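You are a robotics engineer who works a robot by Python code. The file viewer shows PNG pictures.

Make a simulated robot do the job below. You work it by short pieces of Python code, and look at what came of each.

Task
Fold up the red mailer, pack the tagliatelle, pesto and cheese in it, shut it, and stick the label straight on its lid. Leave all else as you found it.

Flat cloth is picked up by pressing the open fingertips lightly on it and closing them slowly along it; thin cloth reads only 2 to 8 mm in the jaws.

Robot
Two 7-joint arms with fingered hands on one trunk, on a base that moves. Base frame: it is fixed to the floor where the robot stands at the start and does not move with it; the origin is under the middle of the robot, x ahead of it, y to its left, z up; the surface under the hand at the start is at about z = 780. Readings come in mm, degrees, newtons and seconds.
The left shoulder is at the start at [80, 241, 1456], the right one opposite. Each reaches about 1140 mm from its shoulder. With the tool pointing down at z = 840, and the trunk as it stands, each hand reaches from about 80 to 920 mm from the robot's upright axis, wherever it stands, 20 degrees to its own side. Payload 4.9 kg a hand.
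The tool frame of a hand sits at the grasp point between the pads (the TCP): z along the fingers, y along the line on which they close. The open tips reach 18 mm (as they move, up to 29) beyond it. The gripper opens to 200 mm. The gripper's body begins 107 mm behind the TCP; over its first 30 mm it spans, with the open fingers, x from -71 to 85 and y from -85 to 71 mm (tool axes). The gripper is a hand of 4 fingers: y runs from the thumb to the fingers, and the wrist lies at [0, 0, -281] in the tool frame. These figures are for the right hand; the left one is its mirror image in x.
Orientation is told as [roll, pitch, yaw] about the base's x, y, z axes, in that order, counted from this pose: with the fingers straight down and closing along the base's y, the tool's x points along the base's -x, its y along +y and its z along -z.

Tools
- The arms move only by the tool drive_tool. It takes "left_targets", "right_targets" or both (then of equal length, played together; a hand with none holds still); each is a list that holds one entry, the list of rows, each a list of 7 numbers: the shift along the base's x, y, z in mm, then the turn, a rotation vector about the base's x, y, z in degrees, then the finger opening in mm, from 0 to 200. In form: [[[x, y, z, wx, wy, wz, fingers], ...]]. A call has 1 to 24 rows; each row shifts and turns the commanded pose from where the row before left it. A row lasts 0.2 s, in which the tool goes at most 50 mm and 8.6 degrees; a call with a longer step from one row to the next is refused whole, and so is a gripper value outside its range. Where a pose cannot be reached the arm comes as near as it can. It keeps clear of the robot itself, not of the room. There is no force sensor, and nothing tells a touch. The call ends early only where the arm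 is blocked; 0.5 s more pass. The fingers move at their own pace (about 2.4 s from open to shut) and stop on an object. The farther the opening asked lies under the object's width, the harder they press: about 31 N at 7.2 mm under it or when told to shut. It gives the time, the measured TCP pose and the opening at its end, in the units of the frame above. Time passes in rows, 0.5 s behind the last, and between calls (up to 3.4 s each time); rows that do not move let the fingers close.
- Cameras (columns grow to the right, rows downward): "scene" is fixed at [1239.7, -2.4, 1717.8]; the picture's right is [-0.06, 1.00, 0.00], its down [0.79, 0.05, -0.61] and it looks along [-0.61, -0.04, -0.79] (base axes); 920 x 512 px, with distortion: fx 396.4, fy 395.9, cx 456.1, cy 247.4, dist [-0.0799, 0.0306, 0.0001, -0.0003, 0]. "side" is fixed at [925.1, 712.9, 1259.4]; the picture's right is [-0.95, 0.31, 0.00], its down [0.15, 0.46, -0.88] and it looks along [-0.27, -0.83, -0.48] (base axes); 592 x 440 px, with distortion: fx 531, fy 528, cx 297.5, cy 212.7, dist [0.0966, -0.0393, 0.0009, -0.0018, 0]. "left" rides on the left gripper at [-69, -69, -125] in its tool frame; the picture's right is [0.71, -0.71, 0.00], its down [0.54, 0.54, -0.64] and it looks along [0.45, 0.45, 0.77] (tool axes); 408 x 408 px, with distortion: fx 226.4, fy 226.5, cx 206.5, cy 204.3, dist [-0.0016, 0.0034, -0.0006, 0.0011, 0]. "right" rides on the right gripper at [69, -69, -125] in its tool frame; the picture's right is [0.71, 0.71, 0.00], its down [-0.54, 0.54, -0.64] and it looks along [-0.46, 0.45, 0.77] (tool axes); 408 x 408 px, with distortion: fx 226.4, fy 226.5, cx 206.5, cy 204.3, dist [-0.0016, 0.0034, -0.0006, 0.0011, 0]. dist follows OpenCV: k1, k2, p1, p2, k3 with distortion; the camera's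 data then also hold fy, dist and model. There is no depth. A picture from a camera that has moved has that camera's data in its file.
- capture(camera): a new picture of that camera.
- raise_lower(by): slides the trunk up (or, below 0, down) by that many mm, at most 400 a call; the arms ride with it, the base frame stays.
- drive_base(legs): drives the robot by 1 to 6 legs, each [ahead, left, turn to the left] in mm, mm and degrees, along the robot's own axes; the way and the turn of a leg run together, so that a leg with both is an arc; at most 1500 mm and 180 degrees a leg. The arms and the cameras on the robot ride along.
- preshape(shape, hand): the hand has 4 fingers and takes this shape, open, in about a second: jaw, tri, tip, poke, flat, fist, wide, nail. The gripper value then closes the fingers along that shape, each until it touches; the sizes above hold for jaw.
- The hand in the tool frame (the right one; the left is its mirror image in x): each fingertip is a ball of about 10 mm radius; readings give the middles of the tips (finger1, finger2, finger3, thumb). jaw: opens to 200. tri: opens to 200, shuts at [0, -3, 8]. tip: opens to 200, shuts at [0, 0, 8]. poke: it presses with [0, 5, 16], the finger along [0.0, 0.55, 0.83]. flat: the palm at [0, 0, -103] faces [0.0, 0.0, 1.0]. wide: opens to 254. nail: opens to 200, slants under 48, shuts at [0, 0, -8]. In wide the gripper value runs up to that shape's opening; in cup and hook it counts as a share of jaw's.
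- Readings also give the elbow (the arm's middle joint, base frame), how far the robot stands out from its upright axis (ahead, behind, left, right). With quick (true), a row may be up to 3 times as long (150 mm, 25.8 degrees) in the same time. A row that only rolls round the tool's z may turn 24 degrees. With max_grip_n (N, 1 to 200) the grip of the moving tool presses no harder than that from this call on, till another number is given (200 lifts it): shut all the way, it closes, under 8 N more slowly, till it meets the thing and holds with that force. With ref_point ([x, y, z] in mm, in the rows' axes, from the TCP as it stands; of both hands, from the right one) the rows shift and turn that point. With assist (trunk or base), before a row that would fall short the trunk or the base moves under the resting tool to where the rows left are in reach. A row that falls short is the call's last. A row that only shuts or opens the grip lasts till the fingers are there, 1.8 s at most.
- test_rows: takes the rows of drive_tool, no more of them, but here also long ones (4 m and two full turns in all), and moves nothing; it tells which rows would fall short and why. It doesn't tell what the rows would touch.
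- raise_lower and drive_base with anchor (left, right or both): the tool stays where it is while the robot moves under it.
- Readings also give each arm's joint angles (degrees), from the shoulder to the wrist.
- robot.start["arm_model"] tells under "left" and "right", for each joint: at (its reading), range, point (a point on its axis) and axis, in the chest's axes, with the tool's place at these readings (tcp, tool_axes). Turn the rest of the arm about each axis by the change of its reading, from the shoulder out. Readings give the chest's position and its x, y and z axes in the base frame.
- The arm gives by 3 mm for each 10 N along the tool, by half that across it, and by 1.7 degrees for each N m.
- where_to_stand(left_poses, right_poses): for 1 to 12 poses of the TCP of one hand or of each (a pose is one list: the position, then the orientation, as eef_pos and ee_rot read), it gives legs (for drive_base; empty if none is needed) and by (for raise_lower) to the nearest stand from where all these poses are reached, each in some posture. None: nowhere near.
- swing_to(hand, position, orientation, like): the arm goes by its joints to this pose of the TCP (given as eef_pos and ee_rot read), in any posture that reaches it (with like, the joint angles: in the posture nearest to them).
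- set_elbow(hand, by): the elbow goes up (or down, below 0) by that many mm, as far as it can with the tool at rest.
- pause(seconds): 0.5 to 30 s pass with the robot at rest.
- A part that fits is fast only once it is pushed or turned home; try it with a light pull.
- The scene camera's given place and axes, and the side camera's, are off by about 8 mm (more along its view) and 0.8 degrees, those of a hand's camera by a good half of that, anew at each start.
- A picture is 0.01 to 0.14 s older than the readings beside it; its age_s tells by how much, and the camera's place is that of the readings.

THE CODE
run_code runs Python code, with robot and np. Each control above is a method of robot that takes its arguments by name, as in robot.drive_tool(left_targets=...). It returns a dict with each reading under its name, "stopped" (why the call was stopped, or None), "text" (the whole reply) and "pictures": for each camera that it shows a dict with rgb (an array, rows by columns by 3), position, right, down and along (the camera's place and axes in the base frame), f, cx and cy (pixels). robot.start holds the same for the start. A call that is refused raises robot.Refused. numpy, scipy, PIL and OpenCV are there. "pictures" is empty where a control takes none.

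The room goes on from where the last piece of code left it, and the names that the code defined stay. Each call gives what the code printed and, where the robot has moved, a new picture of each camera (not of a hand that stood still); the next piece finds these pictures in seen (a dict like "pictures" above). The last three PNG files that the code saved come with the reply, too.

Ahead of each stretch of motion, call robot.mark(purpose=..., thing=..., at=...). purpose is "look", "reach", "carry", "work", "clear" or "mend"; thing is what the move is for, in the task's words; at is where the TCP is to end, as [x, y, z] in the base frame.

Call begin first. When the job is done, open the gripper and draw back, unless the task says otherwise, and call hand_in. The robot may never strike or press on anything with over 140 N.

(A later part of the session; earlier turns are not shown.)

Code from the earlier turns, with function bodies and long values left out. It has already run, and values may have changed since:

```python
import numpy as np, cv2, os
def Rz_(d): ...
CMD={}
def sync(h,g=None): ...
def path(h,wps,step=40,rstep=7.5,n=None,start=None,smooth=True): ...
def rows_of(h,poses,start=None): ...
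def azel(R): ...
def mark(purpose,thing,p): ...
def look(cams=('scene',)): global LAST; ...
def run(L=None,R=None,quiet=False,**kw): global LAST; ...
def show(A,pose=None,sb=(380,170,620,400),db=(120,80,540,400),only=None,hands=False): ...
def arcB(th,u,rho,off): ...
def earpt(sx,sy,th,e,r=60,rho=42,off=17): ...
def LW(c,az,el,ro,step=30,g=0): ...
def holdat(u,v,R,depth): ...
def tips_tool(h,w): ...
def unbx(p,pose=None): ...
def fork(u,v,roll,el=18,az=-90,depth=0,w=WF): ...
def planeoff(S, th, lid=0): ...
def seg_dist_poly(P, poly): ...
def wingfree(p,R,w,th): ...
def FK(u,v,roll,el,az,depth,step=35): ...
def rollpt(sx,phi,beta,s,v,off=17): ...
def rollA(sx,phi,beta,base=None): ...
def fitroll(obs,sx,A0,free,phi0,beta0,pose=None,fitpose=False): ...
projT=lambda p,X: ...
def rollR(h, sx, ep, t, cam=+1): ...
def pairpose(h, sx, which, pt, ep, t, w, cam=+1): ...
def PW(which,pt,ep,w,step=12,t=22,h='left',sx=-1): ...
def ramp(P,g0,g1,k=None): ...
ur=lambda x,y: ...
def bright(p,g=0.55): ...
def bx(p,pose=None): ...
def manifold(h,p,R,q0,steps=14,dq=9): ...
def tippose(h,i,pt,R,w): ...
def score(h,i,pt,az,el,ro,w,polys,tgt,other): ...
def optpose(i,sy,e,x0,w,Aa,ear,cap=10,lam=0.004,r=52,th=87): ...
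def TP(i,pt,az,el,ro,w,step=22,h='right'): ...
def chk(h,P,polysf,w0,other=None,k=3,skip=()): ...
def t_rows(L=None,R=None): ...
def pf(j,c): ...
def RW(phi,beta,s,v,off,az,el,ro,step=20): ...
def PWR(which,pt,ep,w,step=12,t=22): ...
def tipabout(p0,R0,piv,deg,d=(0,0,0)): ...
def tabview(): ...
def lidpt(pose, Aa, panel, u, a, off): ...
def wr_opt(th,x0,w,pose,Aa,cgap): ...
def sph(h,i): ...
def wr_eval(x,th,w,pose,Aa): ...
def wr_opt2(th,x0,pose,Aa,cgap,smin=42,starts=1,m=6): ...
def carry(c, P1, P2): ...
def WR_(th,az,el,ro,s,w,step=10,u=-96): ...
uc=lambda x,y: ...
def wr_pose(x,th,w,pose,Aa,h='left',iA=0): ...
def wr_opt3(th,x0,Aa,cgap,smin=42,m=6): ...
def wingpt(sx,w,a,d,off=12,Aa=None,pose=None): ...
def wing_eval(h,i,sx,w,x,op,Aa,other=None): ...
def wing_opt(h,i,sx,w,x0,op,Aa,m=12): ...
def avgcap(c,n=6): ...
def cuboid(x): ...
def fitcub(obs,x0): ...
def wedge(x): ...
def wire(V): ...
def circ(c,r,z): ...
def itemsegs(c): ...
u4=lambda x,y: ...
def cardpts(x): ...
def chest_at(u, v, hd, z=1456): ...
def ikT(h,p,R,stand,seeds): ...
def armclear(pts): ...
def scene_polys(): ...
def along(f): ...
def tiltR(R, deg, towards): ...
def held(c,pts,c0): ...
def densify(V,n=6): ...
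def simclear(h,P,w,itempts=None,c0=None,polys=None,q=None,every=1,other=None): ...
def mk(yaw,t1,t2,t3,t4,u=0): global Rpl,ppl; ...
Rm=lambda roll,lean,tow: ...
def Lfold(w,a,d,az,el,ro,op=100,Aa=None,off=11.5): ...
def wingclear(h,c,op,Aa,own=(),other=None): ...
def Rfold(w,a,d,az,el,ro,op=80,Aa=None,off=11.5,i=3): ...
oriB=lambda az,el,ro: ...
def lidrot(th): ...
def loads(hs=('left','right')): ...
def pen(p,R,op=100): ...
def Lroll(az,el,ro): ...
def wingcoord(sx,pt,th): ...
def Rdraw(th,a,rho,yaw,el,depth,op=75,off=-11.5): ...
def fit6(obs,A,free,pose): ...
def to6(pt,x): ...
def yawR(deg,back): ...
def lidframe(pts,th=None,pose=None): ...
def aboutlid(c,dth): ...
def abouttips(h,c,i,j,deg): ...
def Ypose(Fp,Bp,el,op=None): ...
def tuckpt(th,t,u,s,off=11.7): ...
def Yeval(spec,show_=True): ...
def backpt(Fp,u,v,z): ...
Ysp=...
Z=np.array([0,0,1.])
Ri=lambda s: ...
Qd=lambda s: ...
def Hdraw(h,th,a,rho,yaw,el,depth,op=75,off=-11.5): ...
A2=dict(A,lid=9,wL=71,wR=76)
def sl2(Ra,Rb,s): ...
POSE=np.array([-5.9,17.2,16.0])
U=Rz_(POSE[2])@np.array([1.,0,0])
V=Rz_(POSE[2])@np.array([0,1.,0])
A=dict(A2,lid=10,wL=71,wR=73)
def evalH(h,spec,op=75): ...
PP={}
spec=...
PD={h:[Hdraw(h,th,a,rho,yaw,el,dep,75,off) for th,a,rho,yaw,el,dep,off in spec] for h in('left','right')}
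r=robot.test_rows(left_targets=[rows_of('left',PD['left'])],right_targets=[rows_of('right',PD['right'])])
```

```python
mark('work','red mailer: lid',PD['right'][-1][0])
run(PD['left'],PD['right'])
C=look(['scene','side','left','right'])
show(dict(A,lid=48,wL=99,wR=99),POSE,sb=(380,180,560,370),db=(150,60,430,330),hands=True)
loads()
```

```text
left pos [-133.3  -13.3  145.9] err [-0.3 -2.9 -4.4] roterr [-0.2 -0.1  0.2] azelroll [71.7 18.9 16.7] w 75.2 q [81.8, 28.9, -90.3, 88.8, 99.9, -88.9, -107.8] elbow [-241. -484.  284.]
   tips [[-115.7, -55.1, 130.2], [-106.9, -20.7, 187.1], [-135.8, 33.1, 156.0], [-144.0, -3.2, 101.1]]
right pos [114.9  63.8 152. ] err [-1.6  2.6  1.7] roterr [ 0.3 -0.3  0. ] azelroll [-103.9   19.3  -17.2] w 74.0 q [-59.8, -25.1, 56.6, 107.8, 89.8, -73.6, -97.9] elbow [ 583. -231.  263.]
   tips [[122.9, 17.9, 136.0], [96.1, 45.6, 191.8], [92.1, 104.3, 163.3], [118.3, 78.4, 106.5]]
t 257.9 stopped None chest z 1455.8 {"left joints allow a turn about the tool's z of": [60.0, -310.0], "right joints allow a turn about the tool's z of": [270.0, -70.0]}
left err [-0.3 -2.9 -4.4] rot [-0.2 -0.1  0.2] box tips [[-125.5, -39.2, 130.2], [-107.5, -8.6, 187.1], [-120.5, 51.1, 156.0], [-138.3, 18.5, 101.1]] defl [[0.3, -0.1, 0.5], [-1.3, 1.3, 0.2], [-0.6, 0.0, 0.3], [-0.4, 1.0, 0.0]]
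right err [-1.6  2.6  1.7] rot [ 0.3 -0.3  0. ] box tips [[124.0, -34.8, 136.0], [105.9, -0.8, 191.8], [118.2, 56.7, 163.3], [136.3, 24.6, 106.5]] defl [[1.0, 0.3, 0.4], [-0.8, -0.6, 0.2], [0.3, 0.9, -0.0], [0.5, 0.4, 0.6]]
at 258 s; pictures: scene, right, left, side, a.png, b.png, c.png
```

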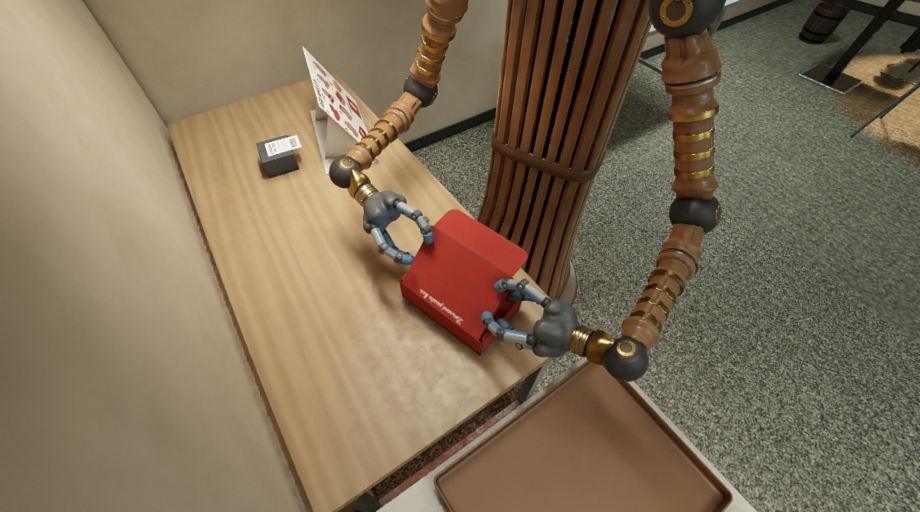

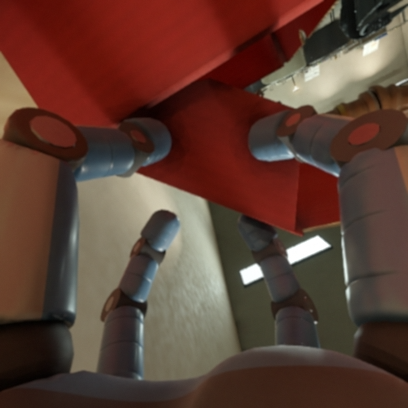

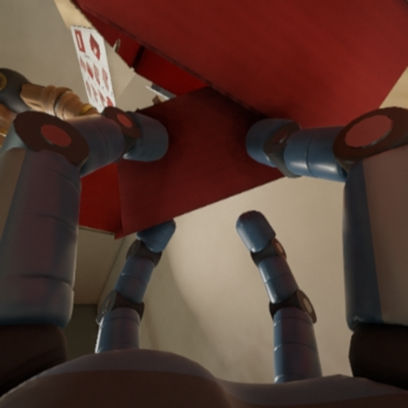

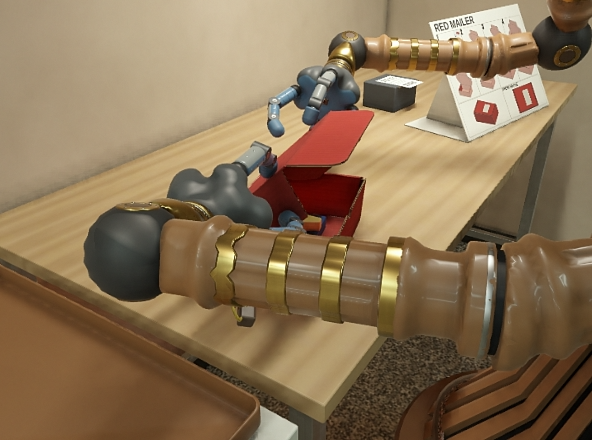

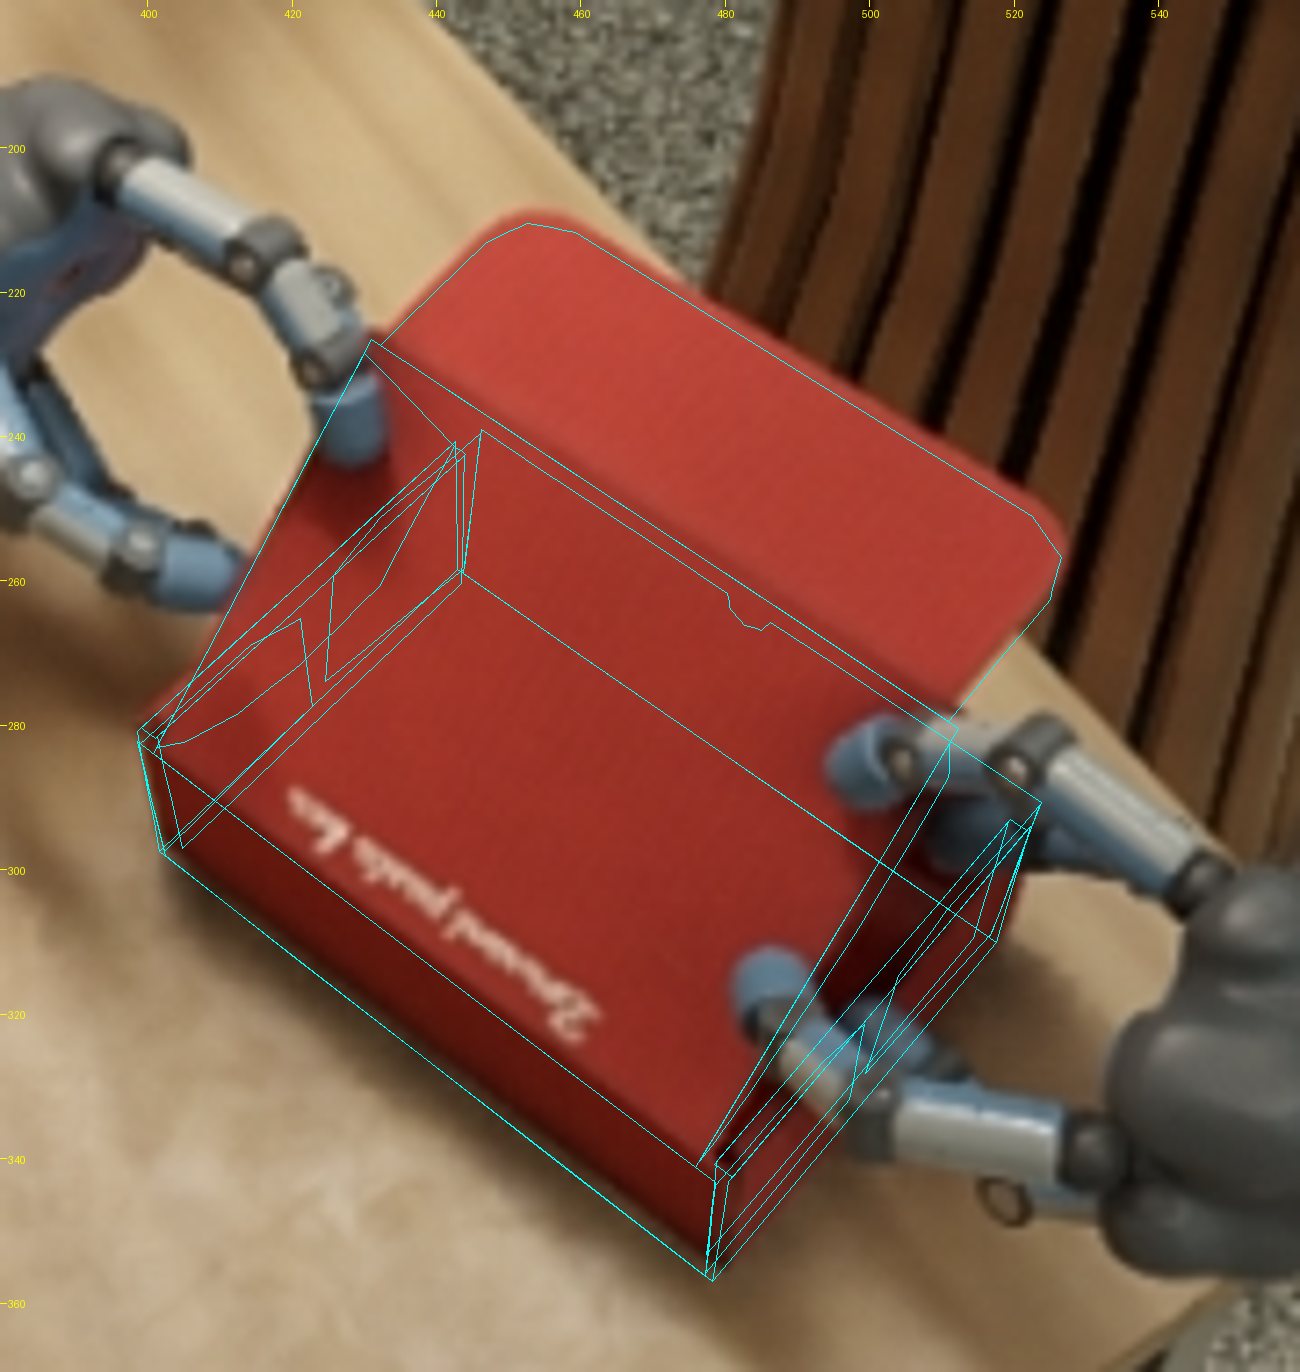

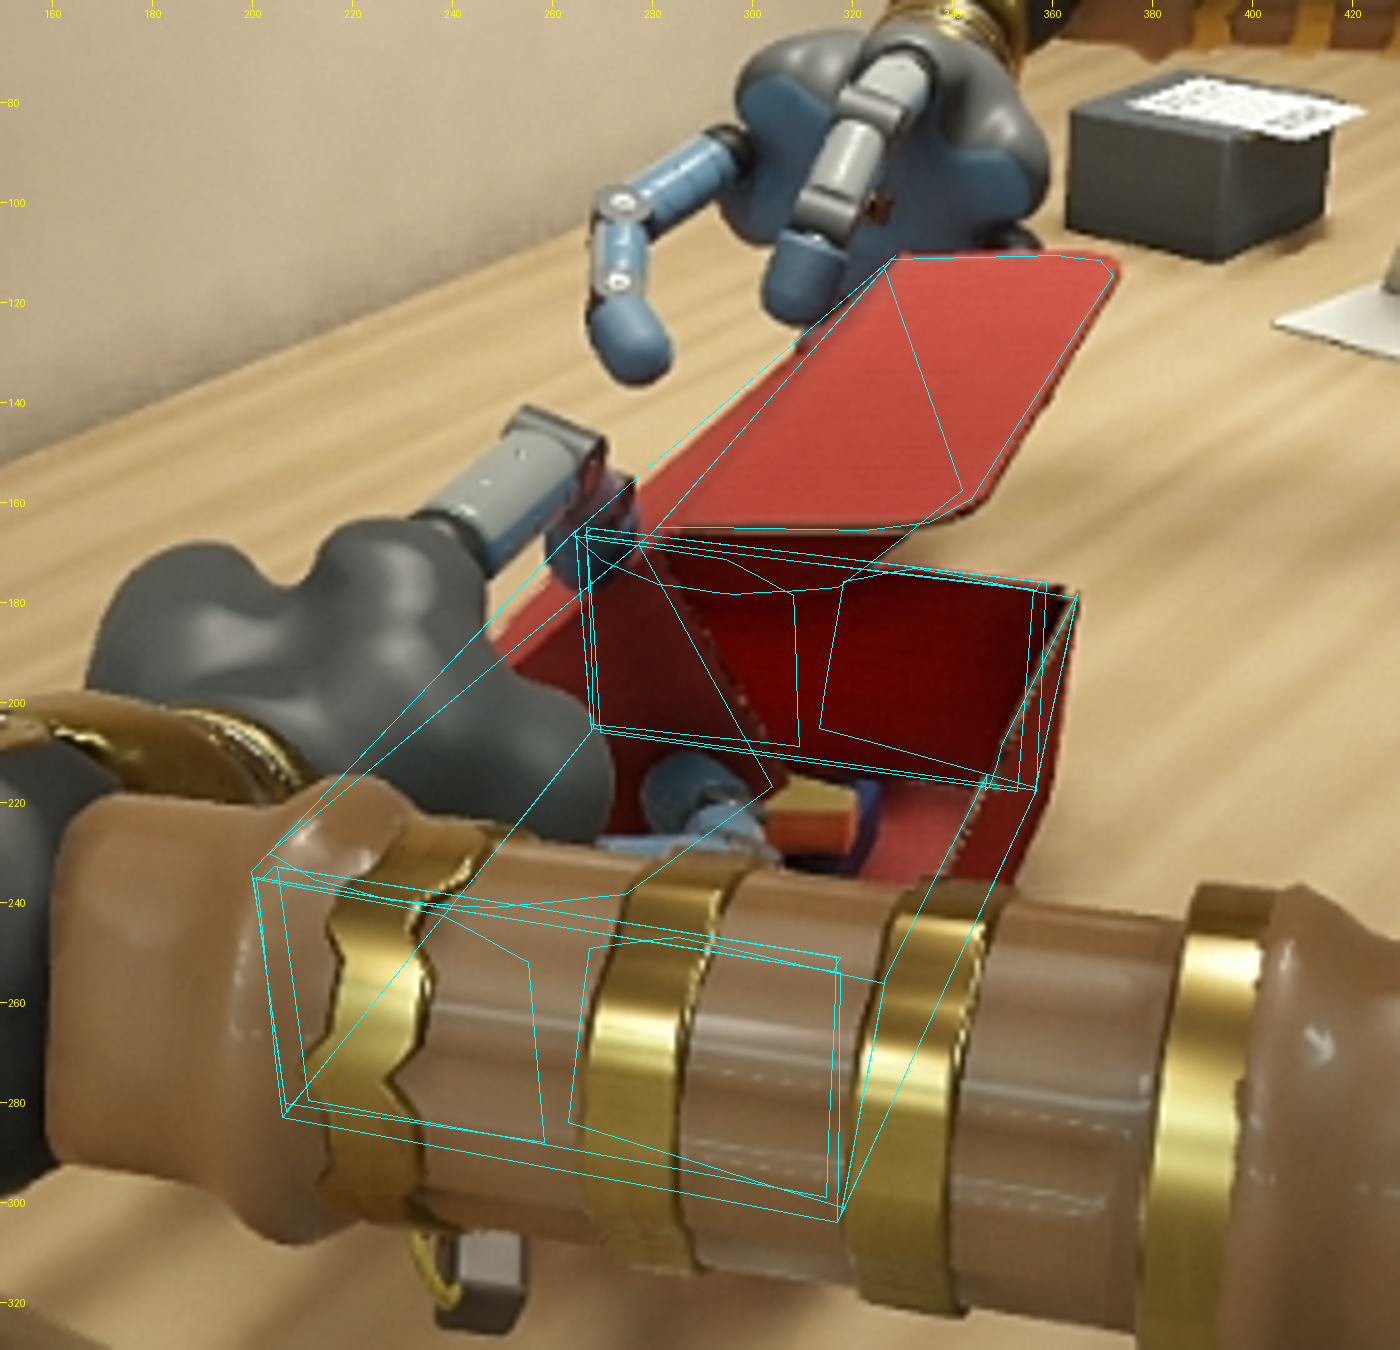

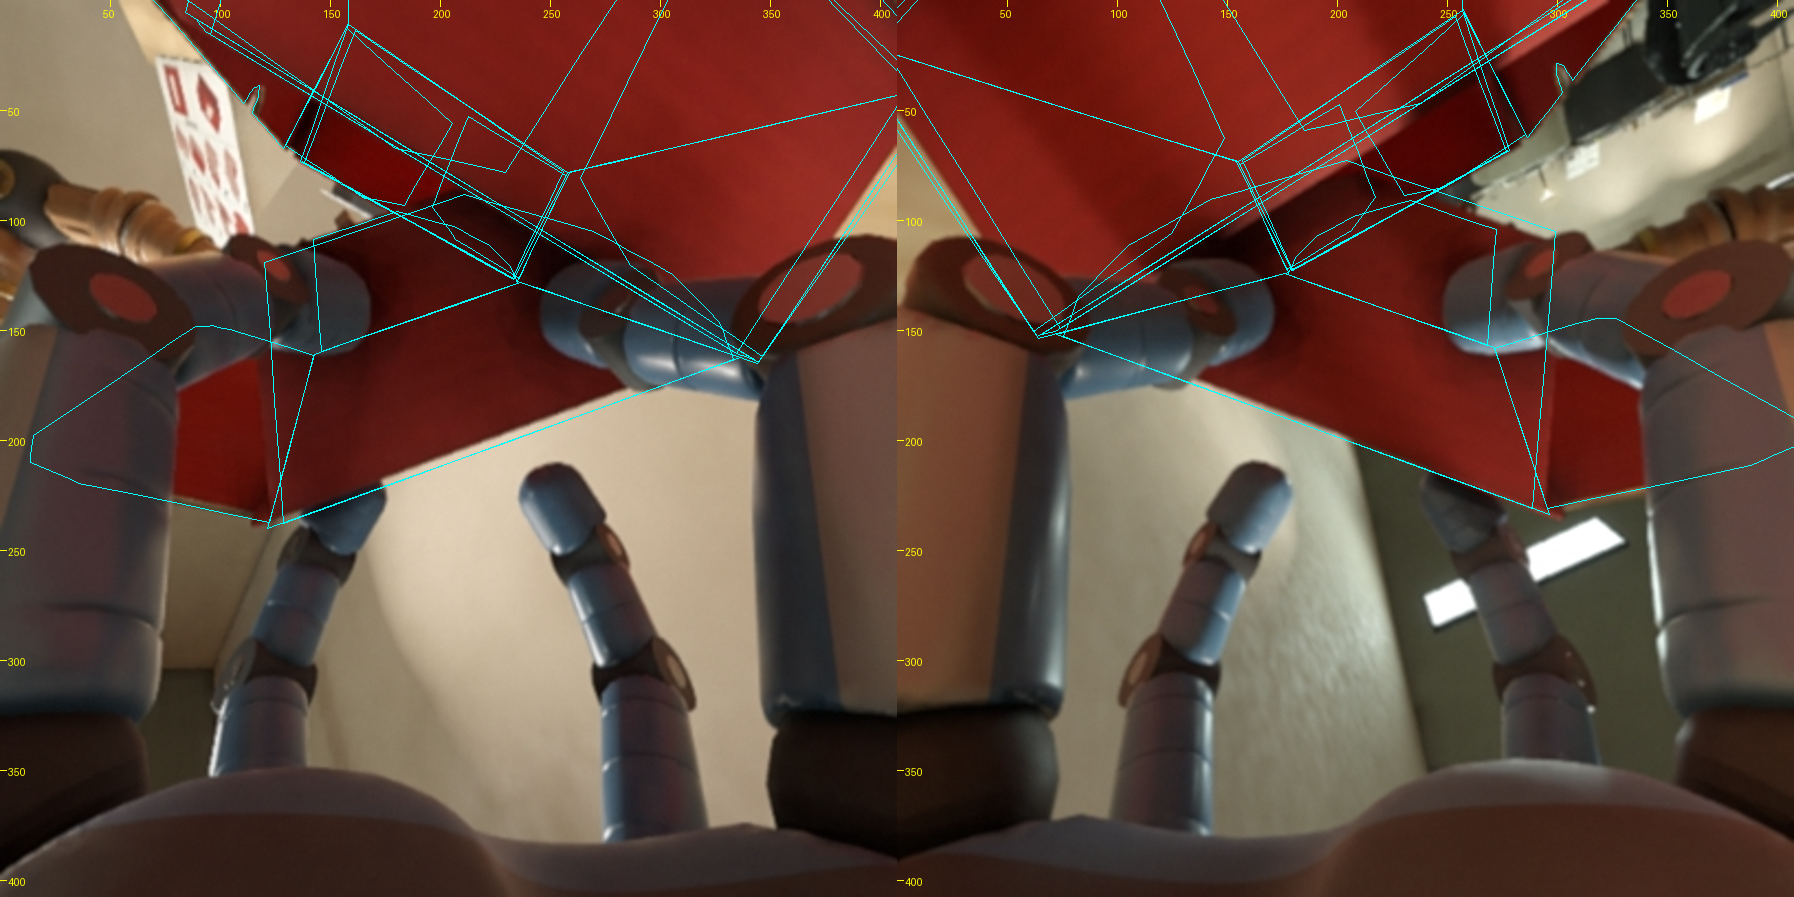

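```python
A=dict(A,lid=49,wL=90,wR=90)
Y=Yeval(Ysp)
print('cur',unbx(CMD['right'][0]).round(),(azel(CMD['right'][1])+[POSE[2],0,0]).round())
```

```text
37 38 w 200 TCP [105.0, 26.0, 177.0] [-109.0, 30.0, 48.0] [[84.0, -59.0, 243.0], [38.0, 89.0, 237.0], [113.0, 107.0, 103.0], [160.0, -41.0, 109.0]] [('tuck0', 0), ('lid2', 14), ('B2', 14), ('wR2', 15), ('bR2', 20)] tucktip [-87.0, 239.0]
44 40 w 200 TCP [105.0, 13.0, 164.0] [-108.0, 34.0, 43.0] [[84.0, -78.0, 222.0], [33.0, 69.0, 226.0], [113.0, 100.0, 96.0], [164.0, -47.0, 93.0]] [('tuck0', 0), ('lid2', 5), ('B2', 5), ('wR2', 7), ('bR2', 12)] tucktip [-105.0, 213.0]
50 44 w 200 TCP [104.0, 3.0, 149.0] [-108.0, 37.0, 40.0] [[84.0, -92.0, 200.0], [28.0, 52.0, 212.0], [113.0, 95.0, 89.0], [168.0, -50.0, 77.0]] [('B2', -4), ('lid2', -4), ('wR2', 0), ('tuck0', 0), ('bR2', 5)] tucktip [-117.0, 187.0]
54 52 w 200 TCP [104.0, -2.0, 135.0] [-107.0, 41.0, 37.0] [[83.0, -100.0, 180.0], [24.0, 43.0, 197.0], [113.0, 94.0, 80.0], [172.0, -49.0, 63.0]] [('B2', -7), ('lid2', -6), ('wR2', -4), ('tuck0', 0), ('bR2', 1)] tucktip [-121.0, 162.0]
56 62 w 200 TCP [103.0, -1.0, 126.0] [-106.0, 43.0, 34.0] [[82.0, -102.0, 164.0], [21.0, 39.0, 187.0], [113.0, 97.0, 76.0], [175.0, -44.0, 53.0]] [('B2', -3), ('lid2', -3), ('wR2', -1), ('tuck0', 0), ('R2', 2)] tucktip [-119.0, 142.0]
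57 73 w 197 TCP [103.0, 2.0, 118.0] [-104.0, 45.0, 31.0] [[81.0, -99.0, 151.0], [20.0, 39.0, 178.0], [114.0, 100.0, 73.0], [175.0, -38.0, 46.0]] [('tuck0', 0), ('B2', 0), ('lid2', 1), ('wR2', 3), ('R2', 3)] tucktip [-111.0, 126.0]
58 84 w 189 TCP [102.0, 4.0, 112.0] [-101.0, 47.0, 28.0] [[80.0, -95.0, 140.0], [22.0, 38.0, 170.0], [114.0, 100.0, 73.0], [172.0, -32.0, 43.0]] [('tuck0', 0), ('B2', 0), ('lid2', 1), ('wR2', 3), ('R2', 4)] tucktip [-101.0, 113.0]
59 94 w 181 TCP [102.0, 7.0, 108.0] [-99.0, 48.0, 26.0] [[80.0, -89.0, 131.0], [23.0, 38.0, 162.0], [114.0, 100.0, 73.0], [171.0, -26.0, 41.0]] [('tuck0', 0), ('B2', 0), ('lid2', 2), ('lid0', 3), ('wR2', 4)] tucktip [-90.0, 102.0]
60 102 w 174 TCP [102.0, 9.0, 105.0] [-99.0, 50.0, 24.0] [[80.0, -83.0, 125.0], [24.0, 38.0, 155.0], [114.0, 100.0, 73.0], [170.0, -21.0, 42.0]] [('lid0', 0), ('tuck0', 0), ('B2', 0), ('lid2', 2), ('wR0', 4)] tucktip [-80.0, 95.0]
64 101 w 174 TCP [102.0, 8.0, 100.0] [-100.0, 55.0, 24.0] [[80.0, -85.0, 117.0], [19.0, 34.0, 145.0], [114.0, 100.0, 71.0], [175.0, -19.0, 43.0]] [('tuck0', 0), ('B2', 1), ('lid0', 1), ('lid2', 3), ('wR2', 5)] tucktip [-82.0, 83.0]
68 99 w 175 TCP [101.0, 7.0, 97.0] [-102.0, 61.0, 26.0] [[80.0, -87.0, 110.0], [13.0, 31.0, 133.0], [114.0, 100.0, 69.0], [181.0, -18.0, 46.0]] [('tuck0', 0), ('lid0', 0), ('B2', 1), ('lid2', 3), ('wR2', 5)] tucktip [-84.0, 72.0]
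71 97 w 176 TCP [100.0, 7.0, 94.0] [-106.0, 65.0, 29.0] [[80.0, -89.0, 106.0], [9.0, 29.0, 123.0], [114.0, 100.0, 67.0], [185.0, -18.0, 51.0]] [('tuck0', 0), ('lid0', 0), ('B2', 1), ('lid2', 3), ('wR2', 5)] tucktip [-86.0, 64.0]
cur [130.   8. 150.] [-88.  19. -17.]
at 258 s; pictures: none, as the robot has not moved
```

```python
def Ymake(sp):
    spec=[(th,t,s,u,backpt(tuckpt(th,t,u,s),114,vb,zb),el) for th,t,s,u,vb,zb,el in sp]
    return spec,Yeval(spec)
sp=[(53,38,52,85,104,70,38),(53.5,46,51,85,103,70,40),(54,54,50,85,102,70,42),(55,63,49,84,101,70,44),(56,73,47.5,83,100.5,70,46),(57,83,46,82,100.3,70,47),(58,93,44.5,82,100,70,48),(59,102,43,82,100,70,50),(63,101,41,82,100,69,55),(67,99,39,82,100,68,60),(71,97,36,82,100,67,65)]
spec,Y=Ymake(sp)
Ys=Y[0]
cur=CMD['right']
def shift(c,d,g=None): return (c[0]+d[0]*U+d[1]*V+d[2]*Z,c[1],c[2] if g is None else g)
w1=shift(cur,(20,0,4),75)
mid=shift(Ys,(62,0,14),200)
PRt=path('right',[(w1[0],sl2(cur[1],Ys[1],0.1),75,12),(mid[0],sl2(cur[1],Ys[1],0.9),200),(shift(Ys,(12,0,13))[0],Ys[1],200,25),(shift(Ys,(0,0,4))[0],None,200,14)],rstep=8)
print(len(PRt))
for i,c in enumerate(PRt):
    th=min(55,50+2*i); Aa=dict(A,lid=th,tuck=38)
    print(i,c[2],unbx(tips_tool('right',c[2])@c[1].T+c[0]).round().astype(int).tolist(),wingclear('right',c,c[2],Aa)[:3],wingclear('right',c,75,Aa)[:2] if i<6 else '',wingclear('right',c,200,Aa)[:2] if i<3 else '')
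```

```text
53 38 w 200 TCP [106.0, 4.0, 159.0] [-100.0, 38.0, 29.0] [[85.0, -97.0, 196.0], [32.0, 45.0, 231.0], [114.0, 104.0, 113.0], [167.0, -38.0, 78.0]] [('tuck0', 0), ('lid2', 20), ('B2', 21), ('wR2', 21), ('R3', 23)] tucktip [-123.0, 184.0]
53.5 46 w 200 TCP [106.0, 4.0, 151.0] [-101.0, 39.0, 29.0] [[85.0, -98.0, 188.0], [29.0, 43.0, 220.0], [114.0, 103.0, 104.0], [170.0, -39.0, 71.0]] [('tuck0', 0), ('lid2', 12), ('B2', 12), ('wR2', 14), ('bR2', 18)] tucktip [-122.0, 172.0]
54 54 w 200 TCP [105.0, 3.0, 141.0] [-103.0, 41.0, 31.0] [[85.0, -98.0, 179.0], [27.0, 43.0, 207.0], [114.0, 102.0, 92.0], [172.0, -39.0, 64.0]] [('tuck0', 0), ('B2', 4), ('lid2', 4), ('wR2', 6), ('bR2', 11)] tucktip [-121.0, 159.0]
55 63 w 200 TCP [105.0, 3.0, 128.0] [-106.0, 42.0, 34.0] [[84.0, -97.0, 168.0], [23.0, 44.0, 191.0], [114.0, 101.0, 78.0], [175.0, -40.0, 55.0]] [('tuck0', 0), ('B2', 1), ('lid2', 1), ('wR2', 3), ('R2', 6)] tucktip [-117.0, 145.0]
56 73 w 196 TCP [104.0, 5.0, 119.0] [-106.0, 44.0, 34.0] [[83.0, -95.0, 158.0], [22.0, 44.0, 178.0], [114.0, 100.0, 70.0], [175.0, -38.0, 50.0]] [('tuck0', 0), ('B2', 0), ('lid2', 2), ('R2', 4), ('wR2', 4)] tucktip [-110.0, 130.0]
57 83 w 189 TCP [103.0, 6.0, 115.0] [-105.0, 46.0, 32.0] [[82.0, -91.0, 148.0], [23.0, 43.0, 171.0], [114.0, 100.0, 70.0], [173.0, -33.0, 48.0]] [('tuck0', 0), ('B2', 0), ('lid2', 2), ('R2', 4), ('wR2', 5)] tucktip [-102.0, 117.0]
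58 93 w 181 TCP [103.0, 9.0, 111.0] [-104.0, 47.0, 31.0] [[82.0, -85.0, 140.0], [24.0, 42.0, 164.0], [114.0, 100.0, 70.0], [172.0, -28.0, 47.0]] [('B2', 0), ('tuck0', 0), ('lid2', 3), ('lid0', 3), ('R2', 5)] tucktip [-91.0, 106.0]
59 102 w 174 TCP [103.0, 11.0, 108.0] [-104.0, 49.0, 30.0] [[82.0, -80.0, 134.0], [25.0, 42.0, 157.0], [114.0, 100.0, 70.0], [171.0, -23.0, 47.0]] [('lid0', 0), ('B2', 0), ('tuck0', 0), ('lid2', 3), ('wR0', 5)] tucktip [-80.0, 98.0]
63 101 w 174 TCP [103.0, 10.0, 103.0] [-105.0, 54.0, 29.0] [[82.0, -83.0, 125.0], [20.0, 37.0, 146.0], [114.0, 100.0, 69.0], [176.0, -20.0, 47.0]] [('lid0', 0), ('tuck0', 0), ('B2', 0), ('lid2', 3), ('wR2', 6)] tucktip [-82.0, 86.0]
67 99 w 175 TCP [102.0, 8.0, 98.0] [-105.0, 59.0, 28.0] [[82.0, -87.0, 115.0], [15.0, 32.0, 135.0], [114.0, 100.0, 68.0], [181.0, -19.0, 48.0]] [('tuck0', 0), ('lid0', 0), ('B2', 0), ('lid2', 3), ('wR2', 5)] tucktip [-84.0, 75.0]
71 97 w 176 TCP [101.0, 7.0, 94.0] [-106.0, 64.0, 28.0] [[82.0, -89.0, 106.0], [11.0, 28.0, 124.0], [114.0, 100.0, 67.0], [185.0, -17.0, 49.0]] [('tuck0', 0), ('lid0', 0), ('B2', 0), ('lid2', 2), ('wR2', 4)] tucktip [-86.0, 64.0]
10
0 75 [[137, -37, 138], [119, -2, 193], [132, 55, 161], [151, 21, 106]] [('wR0', 5), ('lid1', 8), ('wR1', 8)] [('wR0', 5), ('lid1', 8)] [('R3', 29), ('wR0', 29)]
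1 200 [[149, -99, 131], [103, -13, 252], [138, 116, 173], [184, 30, 52]] [('wR0', 37), ('R0', 40), ('bR0', 40)] [('wR0', 13), ('lid1', 16)] [('wR0', 37), ('R0', 40)]
2 200 [[152, -102, 147], [103, -2, 255], [146, 117, 164], [196, 16, 56]] [('tuck0', 43), ('table', 46), ('wR0', 46)] [('wR0', 18), ('lid1', 26)] [('tuck0', 43), ('table', 46)]
3 200 [[154, -104, 164], [102, 9, 257], [154, 116, 156], [207, 2, 64]] [('tuck0', 31), ('wR0', 53), ('table', 53)] [('wR0', 22), ('lid0', 26)] 
4 200 [[155, -104, 181], [101, 20, 257], [162, 113, 149], [216, -11, 73]] [('tuck0', 26), ('lid0', 56), ('wR0', 57)] [('wR0', 24), ('lid0', 25)] 
5 200 [[153, -102, 196], [98, 31, 255], [169, 110, 140], [223, -23, 82]] [('tuck0', 26), ('lid0', 55), ('wR0', 59)] [('wR0', 25), ('lid0', 25)] 
6 200 [[147, -100, 205], [94, 39, 250], [171, 107, 132], [224, -32, 88]] [('tuck0', 25), ('lid0', 52), ('R2', 54)]  
7 200 [[119, -99, 208], [66, 42, 247], [146, 105, 129], [199, -36, 90]] [('tuck0', 12), ('B2', 39), ('R2', 39)]  
8 200 [[95, -97, 209], [42, 45, 244], [124, 104, 125], [177, -38, 91]] [('tuck0', 13), ('wR2', 30), ('lid2', 30)]  
9 200 [[85, -97, 200], [32, 45, 235], [114, 104, 117], [167, -38, 82]] [('tuck0', 4), ('R3', 23), ('bR3', 23)]
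at 258 s; pictures: none, as the robot has not moved
```

```python
PL=[Hdraw('left',th,141,rho,yaw,el,dep) for th,rho,yaw,el,dep in[(50.5,30.5,104.5,18.5,106),(52.5,30,106.5,22,105.3),(53.5,30,107.5,24,105)]]
for c in PL:
    tp=tips_tool('left',75)@c[1].T+c[0]; print(wingcoord(-1,tp[0],55),unbx(tp).round().tolist())
simclear('right',PRt,200,every=3)
mark('reach','red mailer: tuck flap',PRt[-1][0])
run(PL,PRt)
C=look(['scene','side','left','right'])
show(dict(A,lid=55,wL=90,wR=90),POSE,sb=(380,180,560,370),db=(150,60,430,330),hands=True)
loads()
```

```text
[128.6  39.   97.3] [[-127.0, -38.0, 130.0], [-106.0, -9.0, 186.0], [-122.0, 51.0, 162.0], [-143.0, 22.0, 105.0]]
[126.9  42.8  93.4] [[-130.0, -39.0, 126.0], [-105.0, -13.0, 183.0], [-124.0, 49.0, 163.0], [-148.0, 23.0, 106.0]]
[126.3  44.7  91.6] [[-131.0, -39.0, 125.0], [-105.0, -14.0, 181.0], [-125.0, 47.0, 164.0], [-151.0, 23.0, 107.0]]
0 [129, 65, 152] [('R', 29), ('wR', 30)] item  arm (143, 'cardface') [-60, -25, 58, 108, 90, -75, -95] 0 [588, -232, 263]
3 [147, 67, 164] [('tuck', 45), ('table', 53)] item  arm (139, 'cardface') [-66, -27, 64, 112, 84, -80, -71] 0 [602, -212, 271]
6 [152, 67, 173] [('tuck', 21), ('R', 54)] item  arm (137, 'cardface') [-78, -28, 73, 114, 79, -87, -46] 0 [599, -171, 276]
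9 [95, 51, 163] [('tuck', -11), ('lid', 22)] item  arm (160, 'cardface') [-83, -23, 74, 113, 73, -87, -39] 0 [558, -163, 261]
left pos [-137.   -19.   146.1] err [-0.4 -1.8 -1.7] roterr [-0.1 -0.1  0.2] azelroll [64.2 27.9 27.5] w 74.7 q [92.9, 27.8, -98.0, 100.0, 89.0, -84.3, -108.9] elbow [-220. -523.  278.]
   tips [[-121.3, -57.8, 122.8], [-103.3, -26.5, 178.9], [-139.4, 26.1, 161.4], [-157.3, -5.3, 105.7]]
right pos [ 93.6  52.8 163.7] err [-0.9  2.2  0.2] roterr [-0.  -0.4  0.1] azelroll [-116.4   37.9   28.9] w 199.6 q [-82.4, -22.8, 73.9, 114.1, 72.3, -88.0, -39.1] elbow [ 555. -166.  261.]
   tips [[102.5, -50.7, 199.8], [11.7, 72.1, 234.9], [74.3, 151.4, 116.5], [164.8, 27.8, 83.2]]
t 260.4 stopped None chest z 1456.8 {"left joints allow a turn about the tool's z of": [60.0, -280.0], "right joints allow a turn about the tool's z of": [220.0, -130.0]}
left err [-0.4 -1.8 -1.7] rot [-0.1 -0.1  0.2] box tips [[-131.6, -40.3, 122.8], [-105.7, -15.2, 178.9], [-125.8, 45.3, 161.4], [-151.7, 20.1, 105.7]] defl [[0.3, -0.1, 0.5], [0.2, -0.6, 0.6], [-0.6, 0.0, 0.3], [-0.4, 1.0, 0.0]]
right err [-0.9  2.2  0.2] rot [-0.  -0.4  0.1] box tips [[85.5, -95.2, 199.8], [32.0, 47.9, 234.9], [114.1, 106.9, 116.5], [167.0, -36.8, 83.2]] defl [[-0.3, -1.3, -0.1], [-0.7, -0.0, -0.5], [-0.7, -0.1, 0.1], [1.0, 0.0, -0.1]]
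at 260 s; pictures: scene, right, left, side, a.png, b.png, c.png
```

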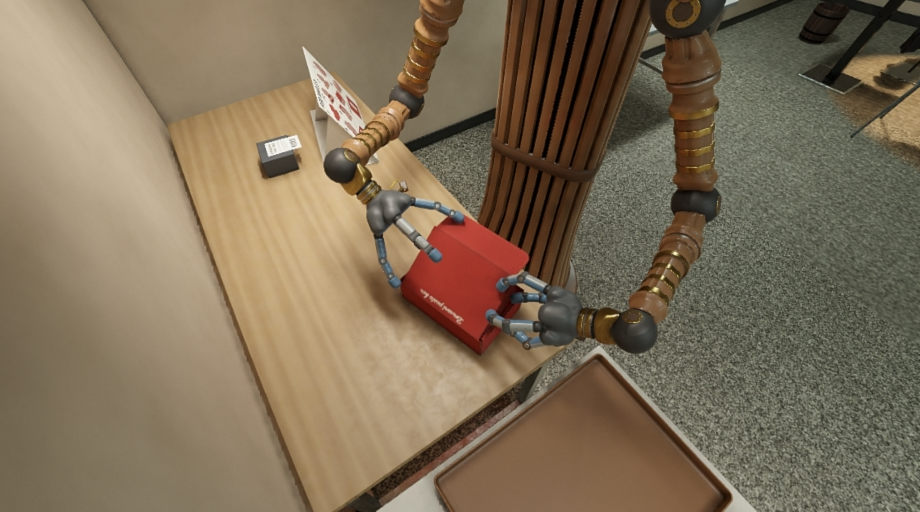

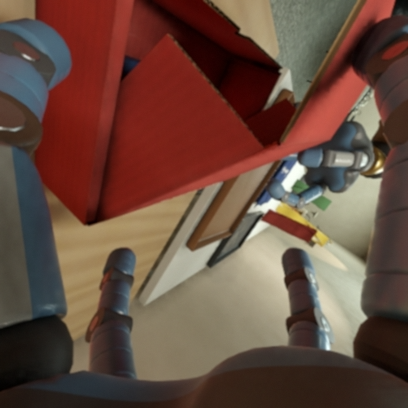

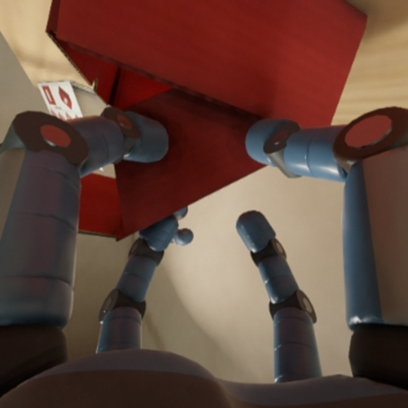

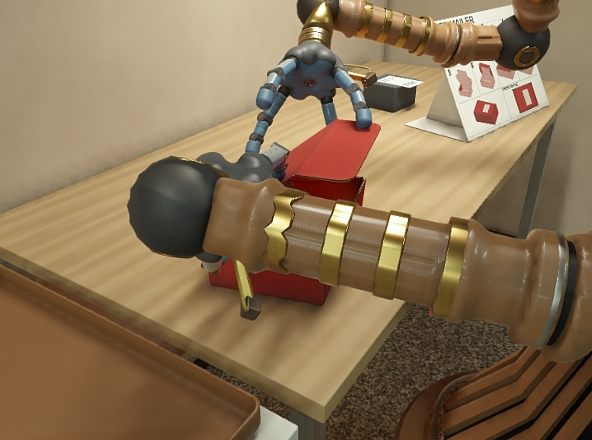

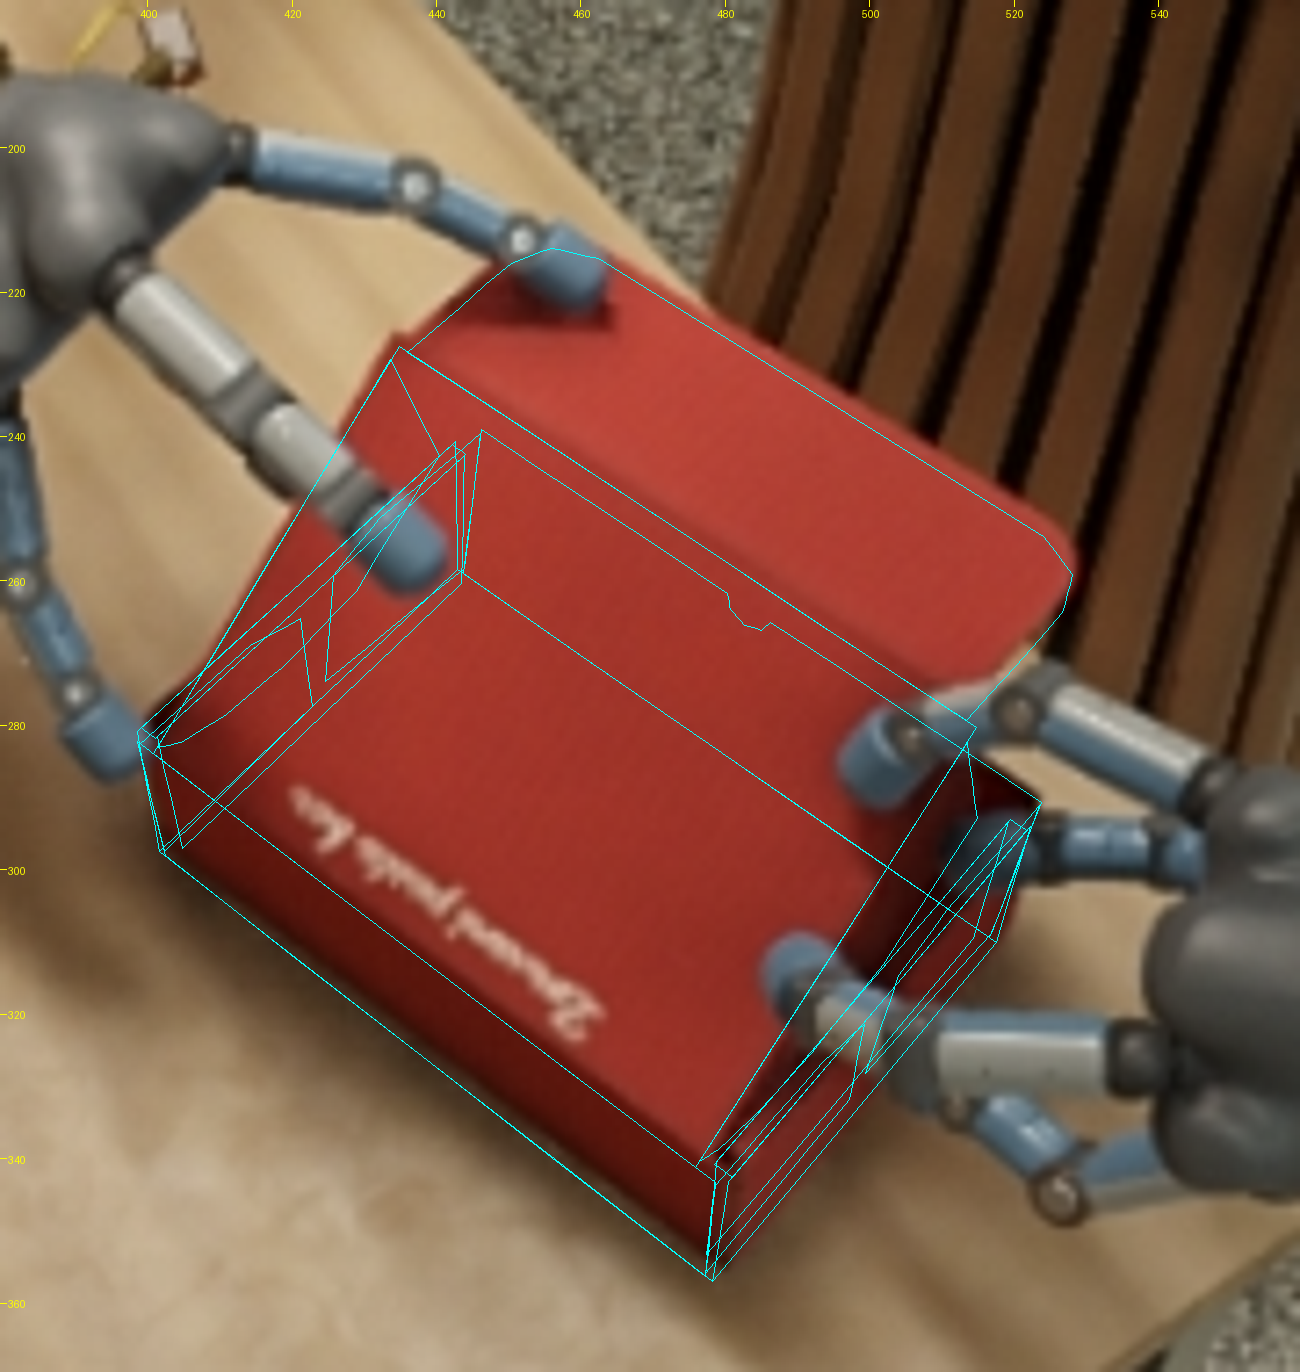

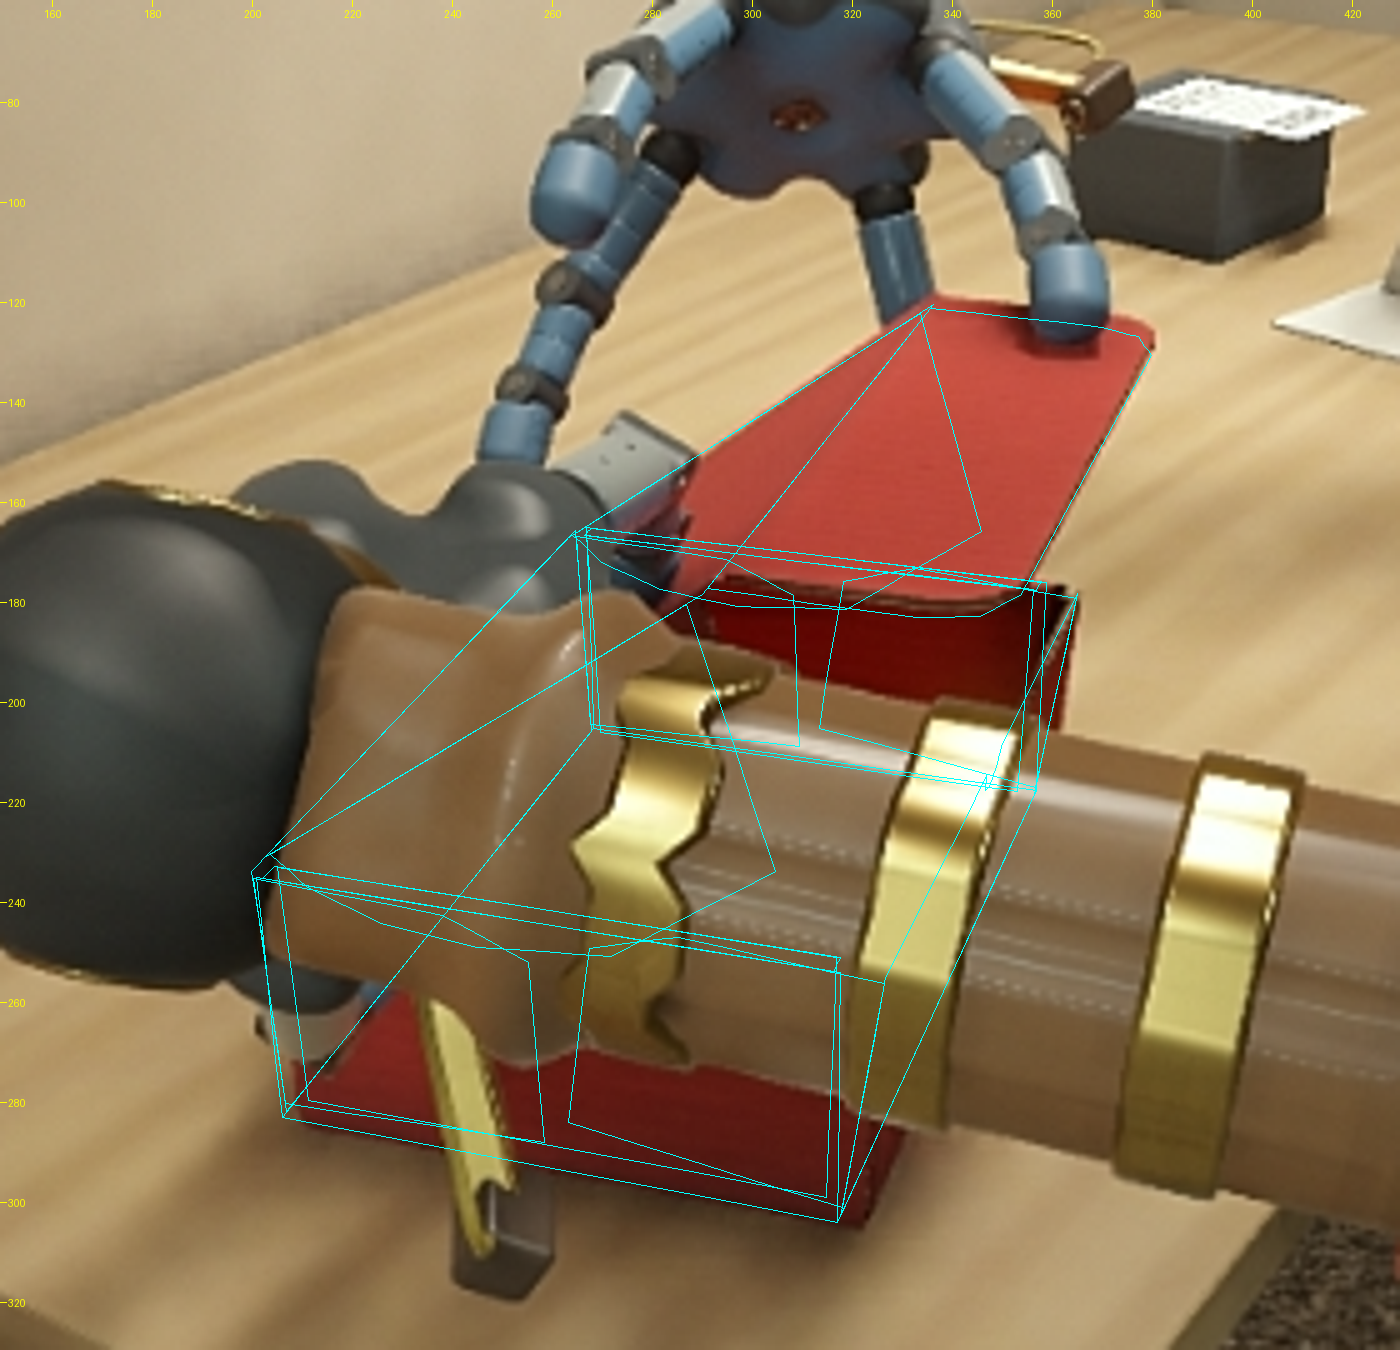

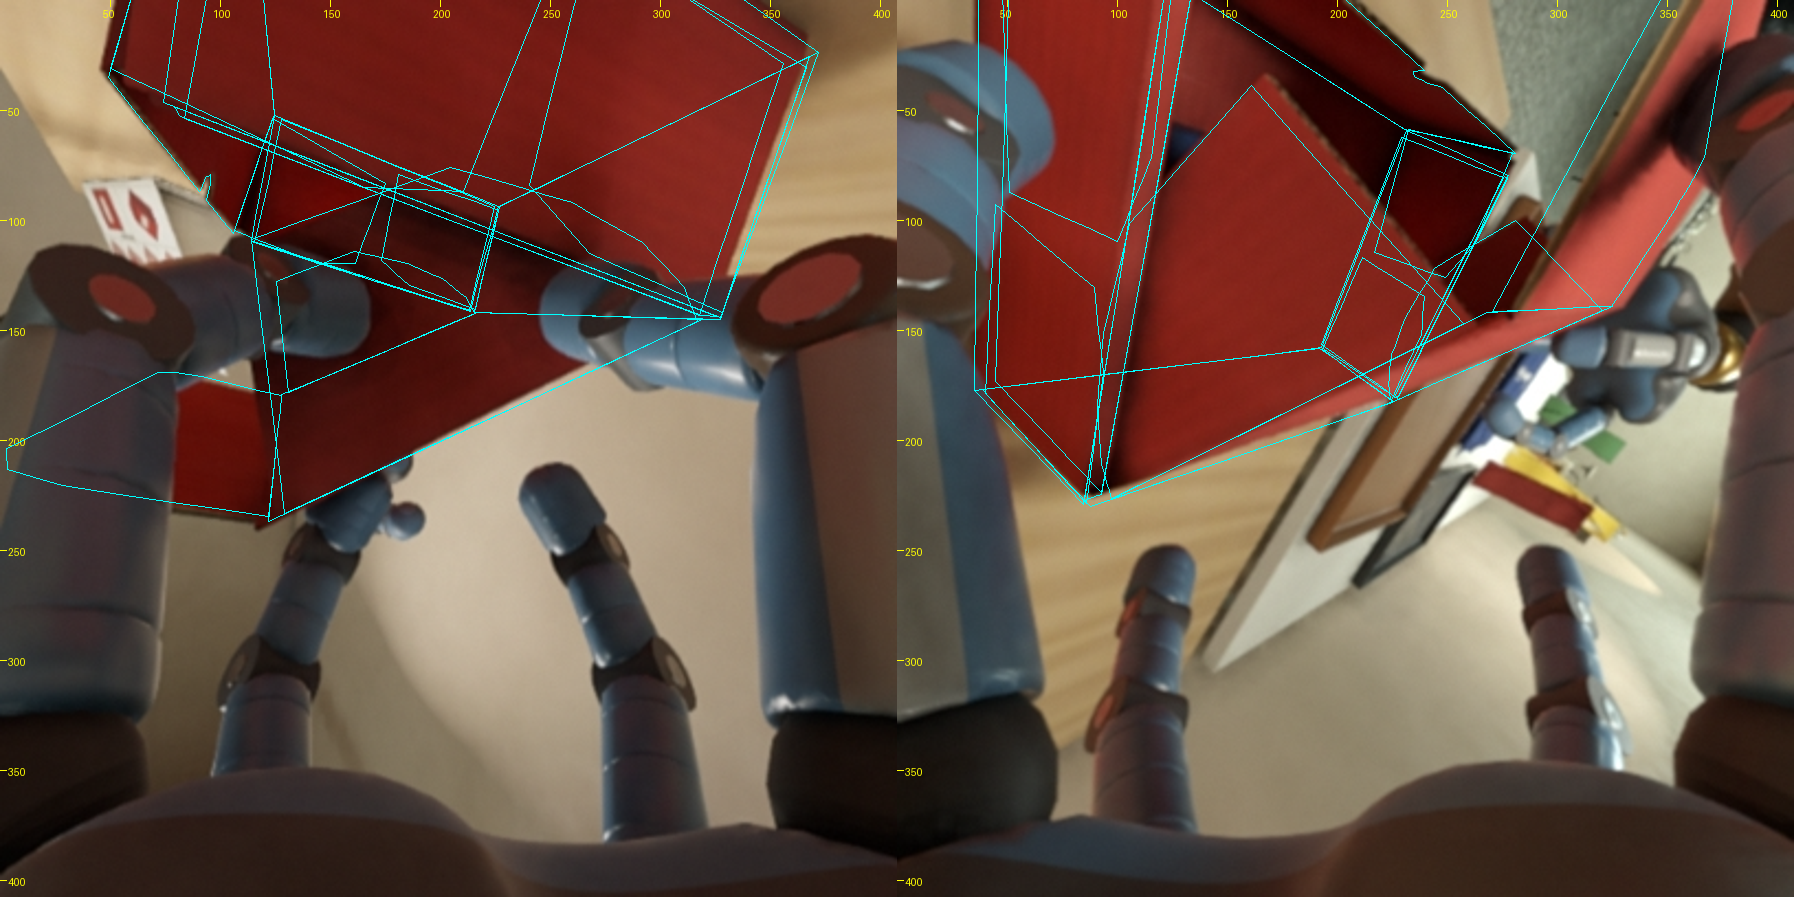

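```python
ops=[200,200,200,200,196,189,181,174]
PF=[(Y[i][0],Y[i][1],ops[i]) for i in range(1,8)]
mark('work','red mailer: tuck flap',PF[-1][0])
run(None,PF)
C=look(['scene','side','left','right'])
show(dict(A,lid=61,tuck=102,wL=90,wR=90),POSE,sb=(380,180,560,370),db=(150,60,430,330),hands=True)
loads()
```

```text
left pos [-137.1  -19.1  145.7] err [-0.5 -1.9 -2.1] roterr [-0.1 -0.1  0.1] azelroll [64.3 27.9 27.5] w 75.0 q [92.9, 27.8, -98.0, 99.9, 88.9, -84.3, -109.0] elbow [-220. -523.  278.]
   tips [[-121.4, -57.9, 122.4], [-104.1, -27.5, 179.2], [-139.3, 26.0, 161.0], [-157.3, -5.3, 105.3]]
right pos [ 90.4  55.9 108.4] err [ 0.3 -0.5  0.3] roterr [-0.2  0.   0.2] azelroll [-120.3   49.1   30.6] w 185.2 q [-91.5, -23.4, 76.1, 110.8, 62.0, -89.0, -37.3] elbow [ 541. -141.  263.]
   tips [[96.0, -41.8, 134.6], [10.2, 61.2, 149.8], [73.7, 142.7, 68.7], [161.8, 41.8, 47.1]]
t 262.4 stopped None chest z 1456.7 {"right joints allow a turn about the tool's z of": [220.0, -140.0]}
left err [-0.5 -1.9 -2.1] rot [-0.1 -0.1  0.1] box tips [[-131.7, -40.4, 122.4], [-106.7, -15.9, 179.2], [-125.9, 45.2, 161.0], [-151.7, 20.1, 105.3]] defl [[0.3, -0.1, 0.5], [-0.1, -0.3, -0.6], [-0.6, 0.0, 0.3], [-0.4, 1.0, -0.0]]
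right err [ 0.3 -0.5  0.3] rot [-0.2  0.   0.2] box tips [[81.7, -84.8, 134.6], [27.6, 37.8, 149.8], [111.1, 98.7, 68.7], [168.0, -22.6, 47.1]] defl [[3.9, -0.8, 1.3], [0.7, -7.5, 4.3], [0.7, 1.0, 2.7], [-0.0, 2.4, 2.6]]
at 262 s; pictures: scene, right, side, a.png, b.png, c.png
```

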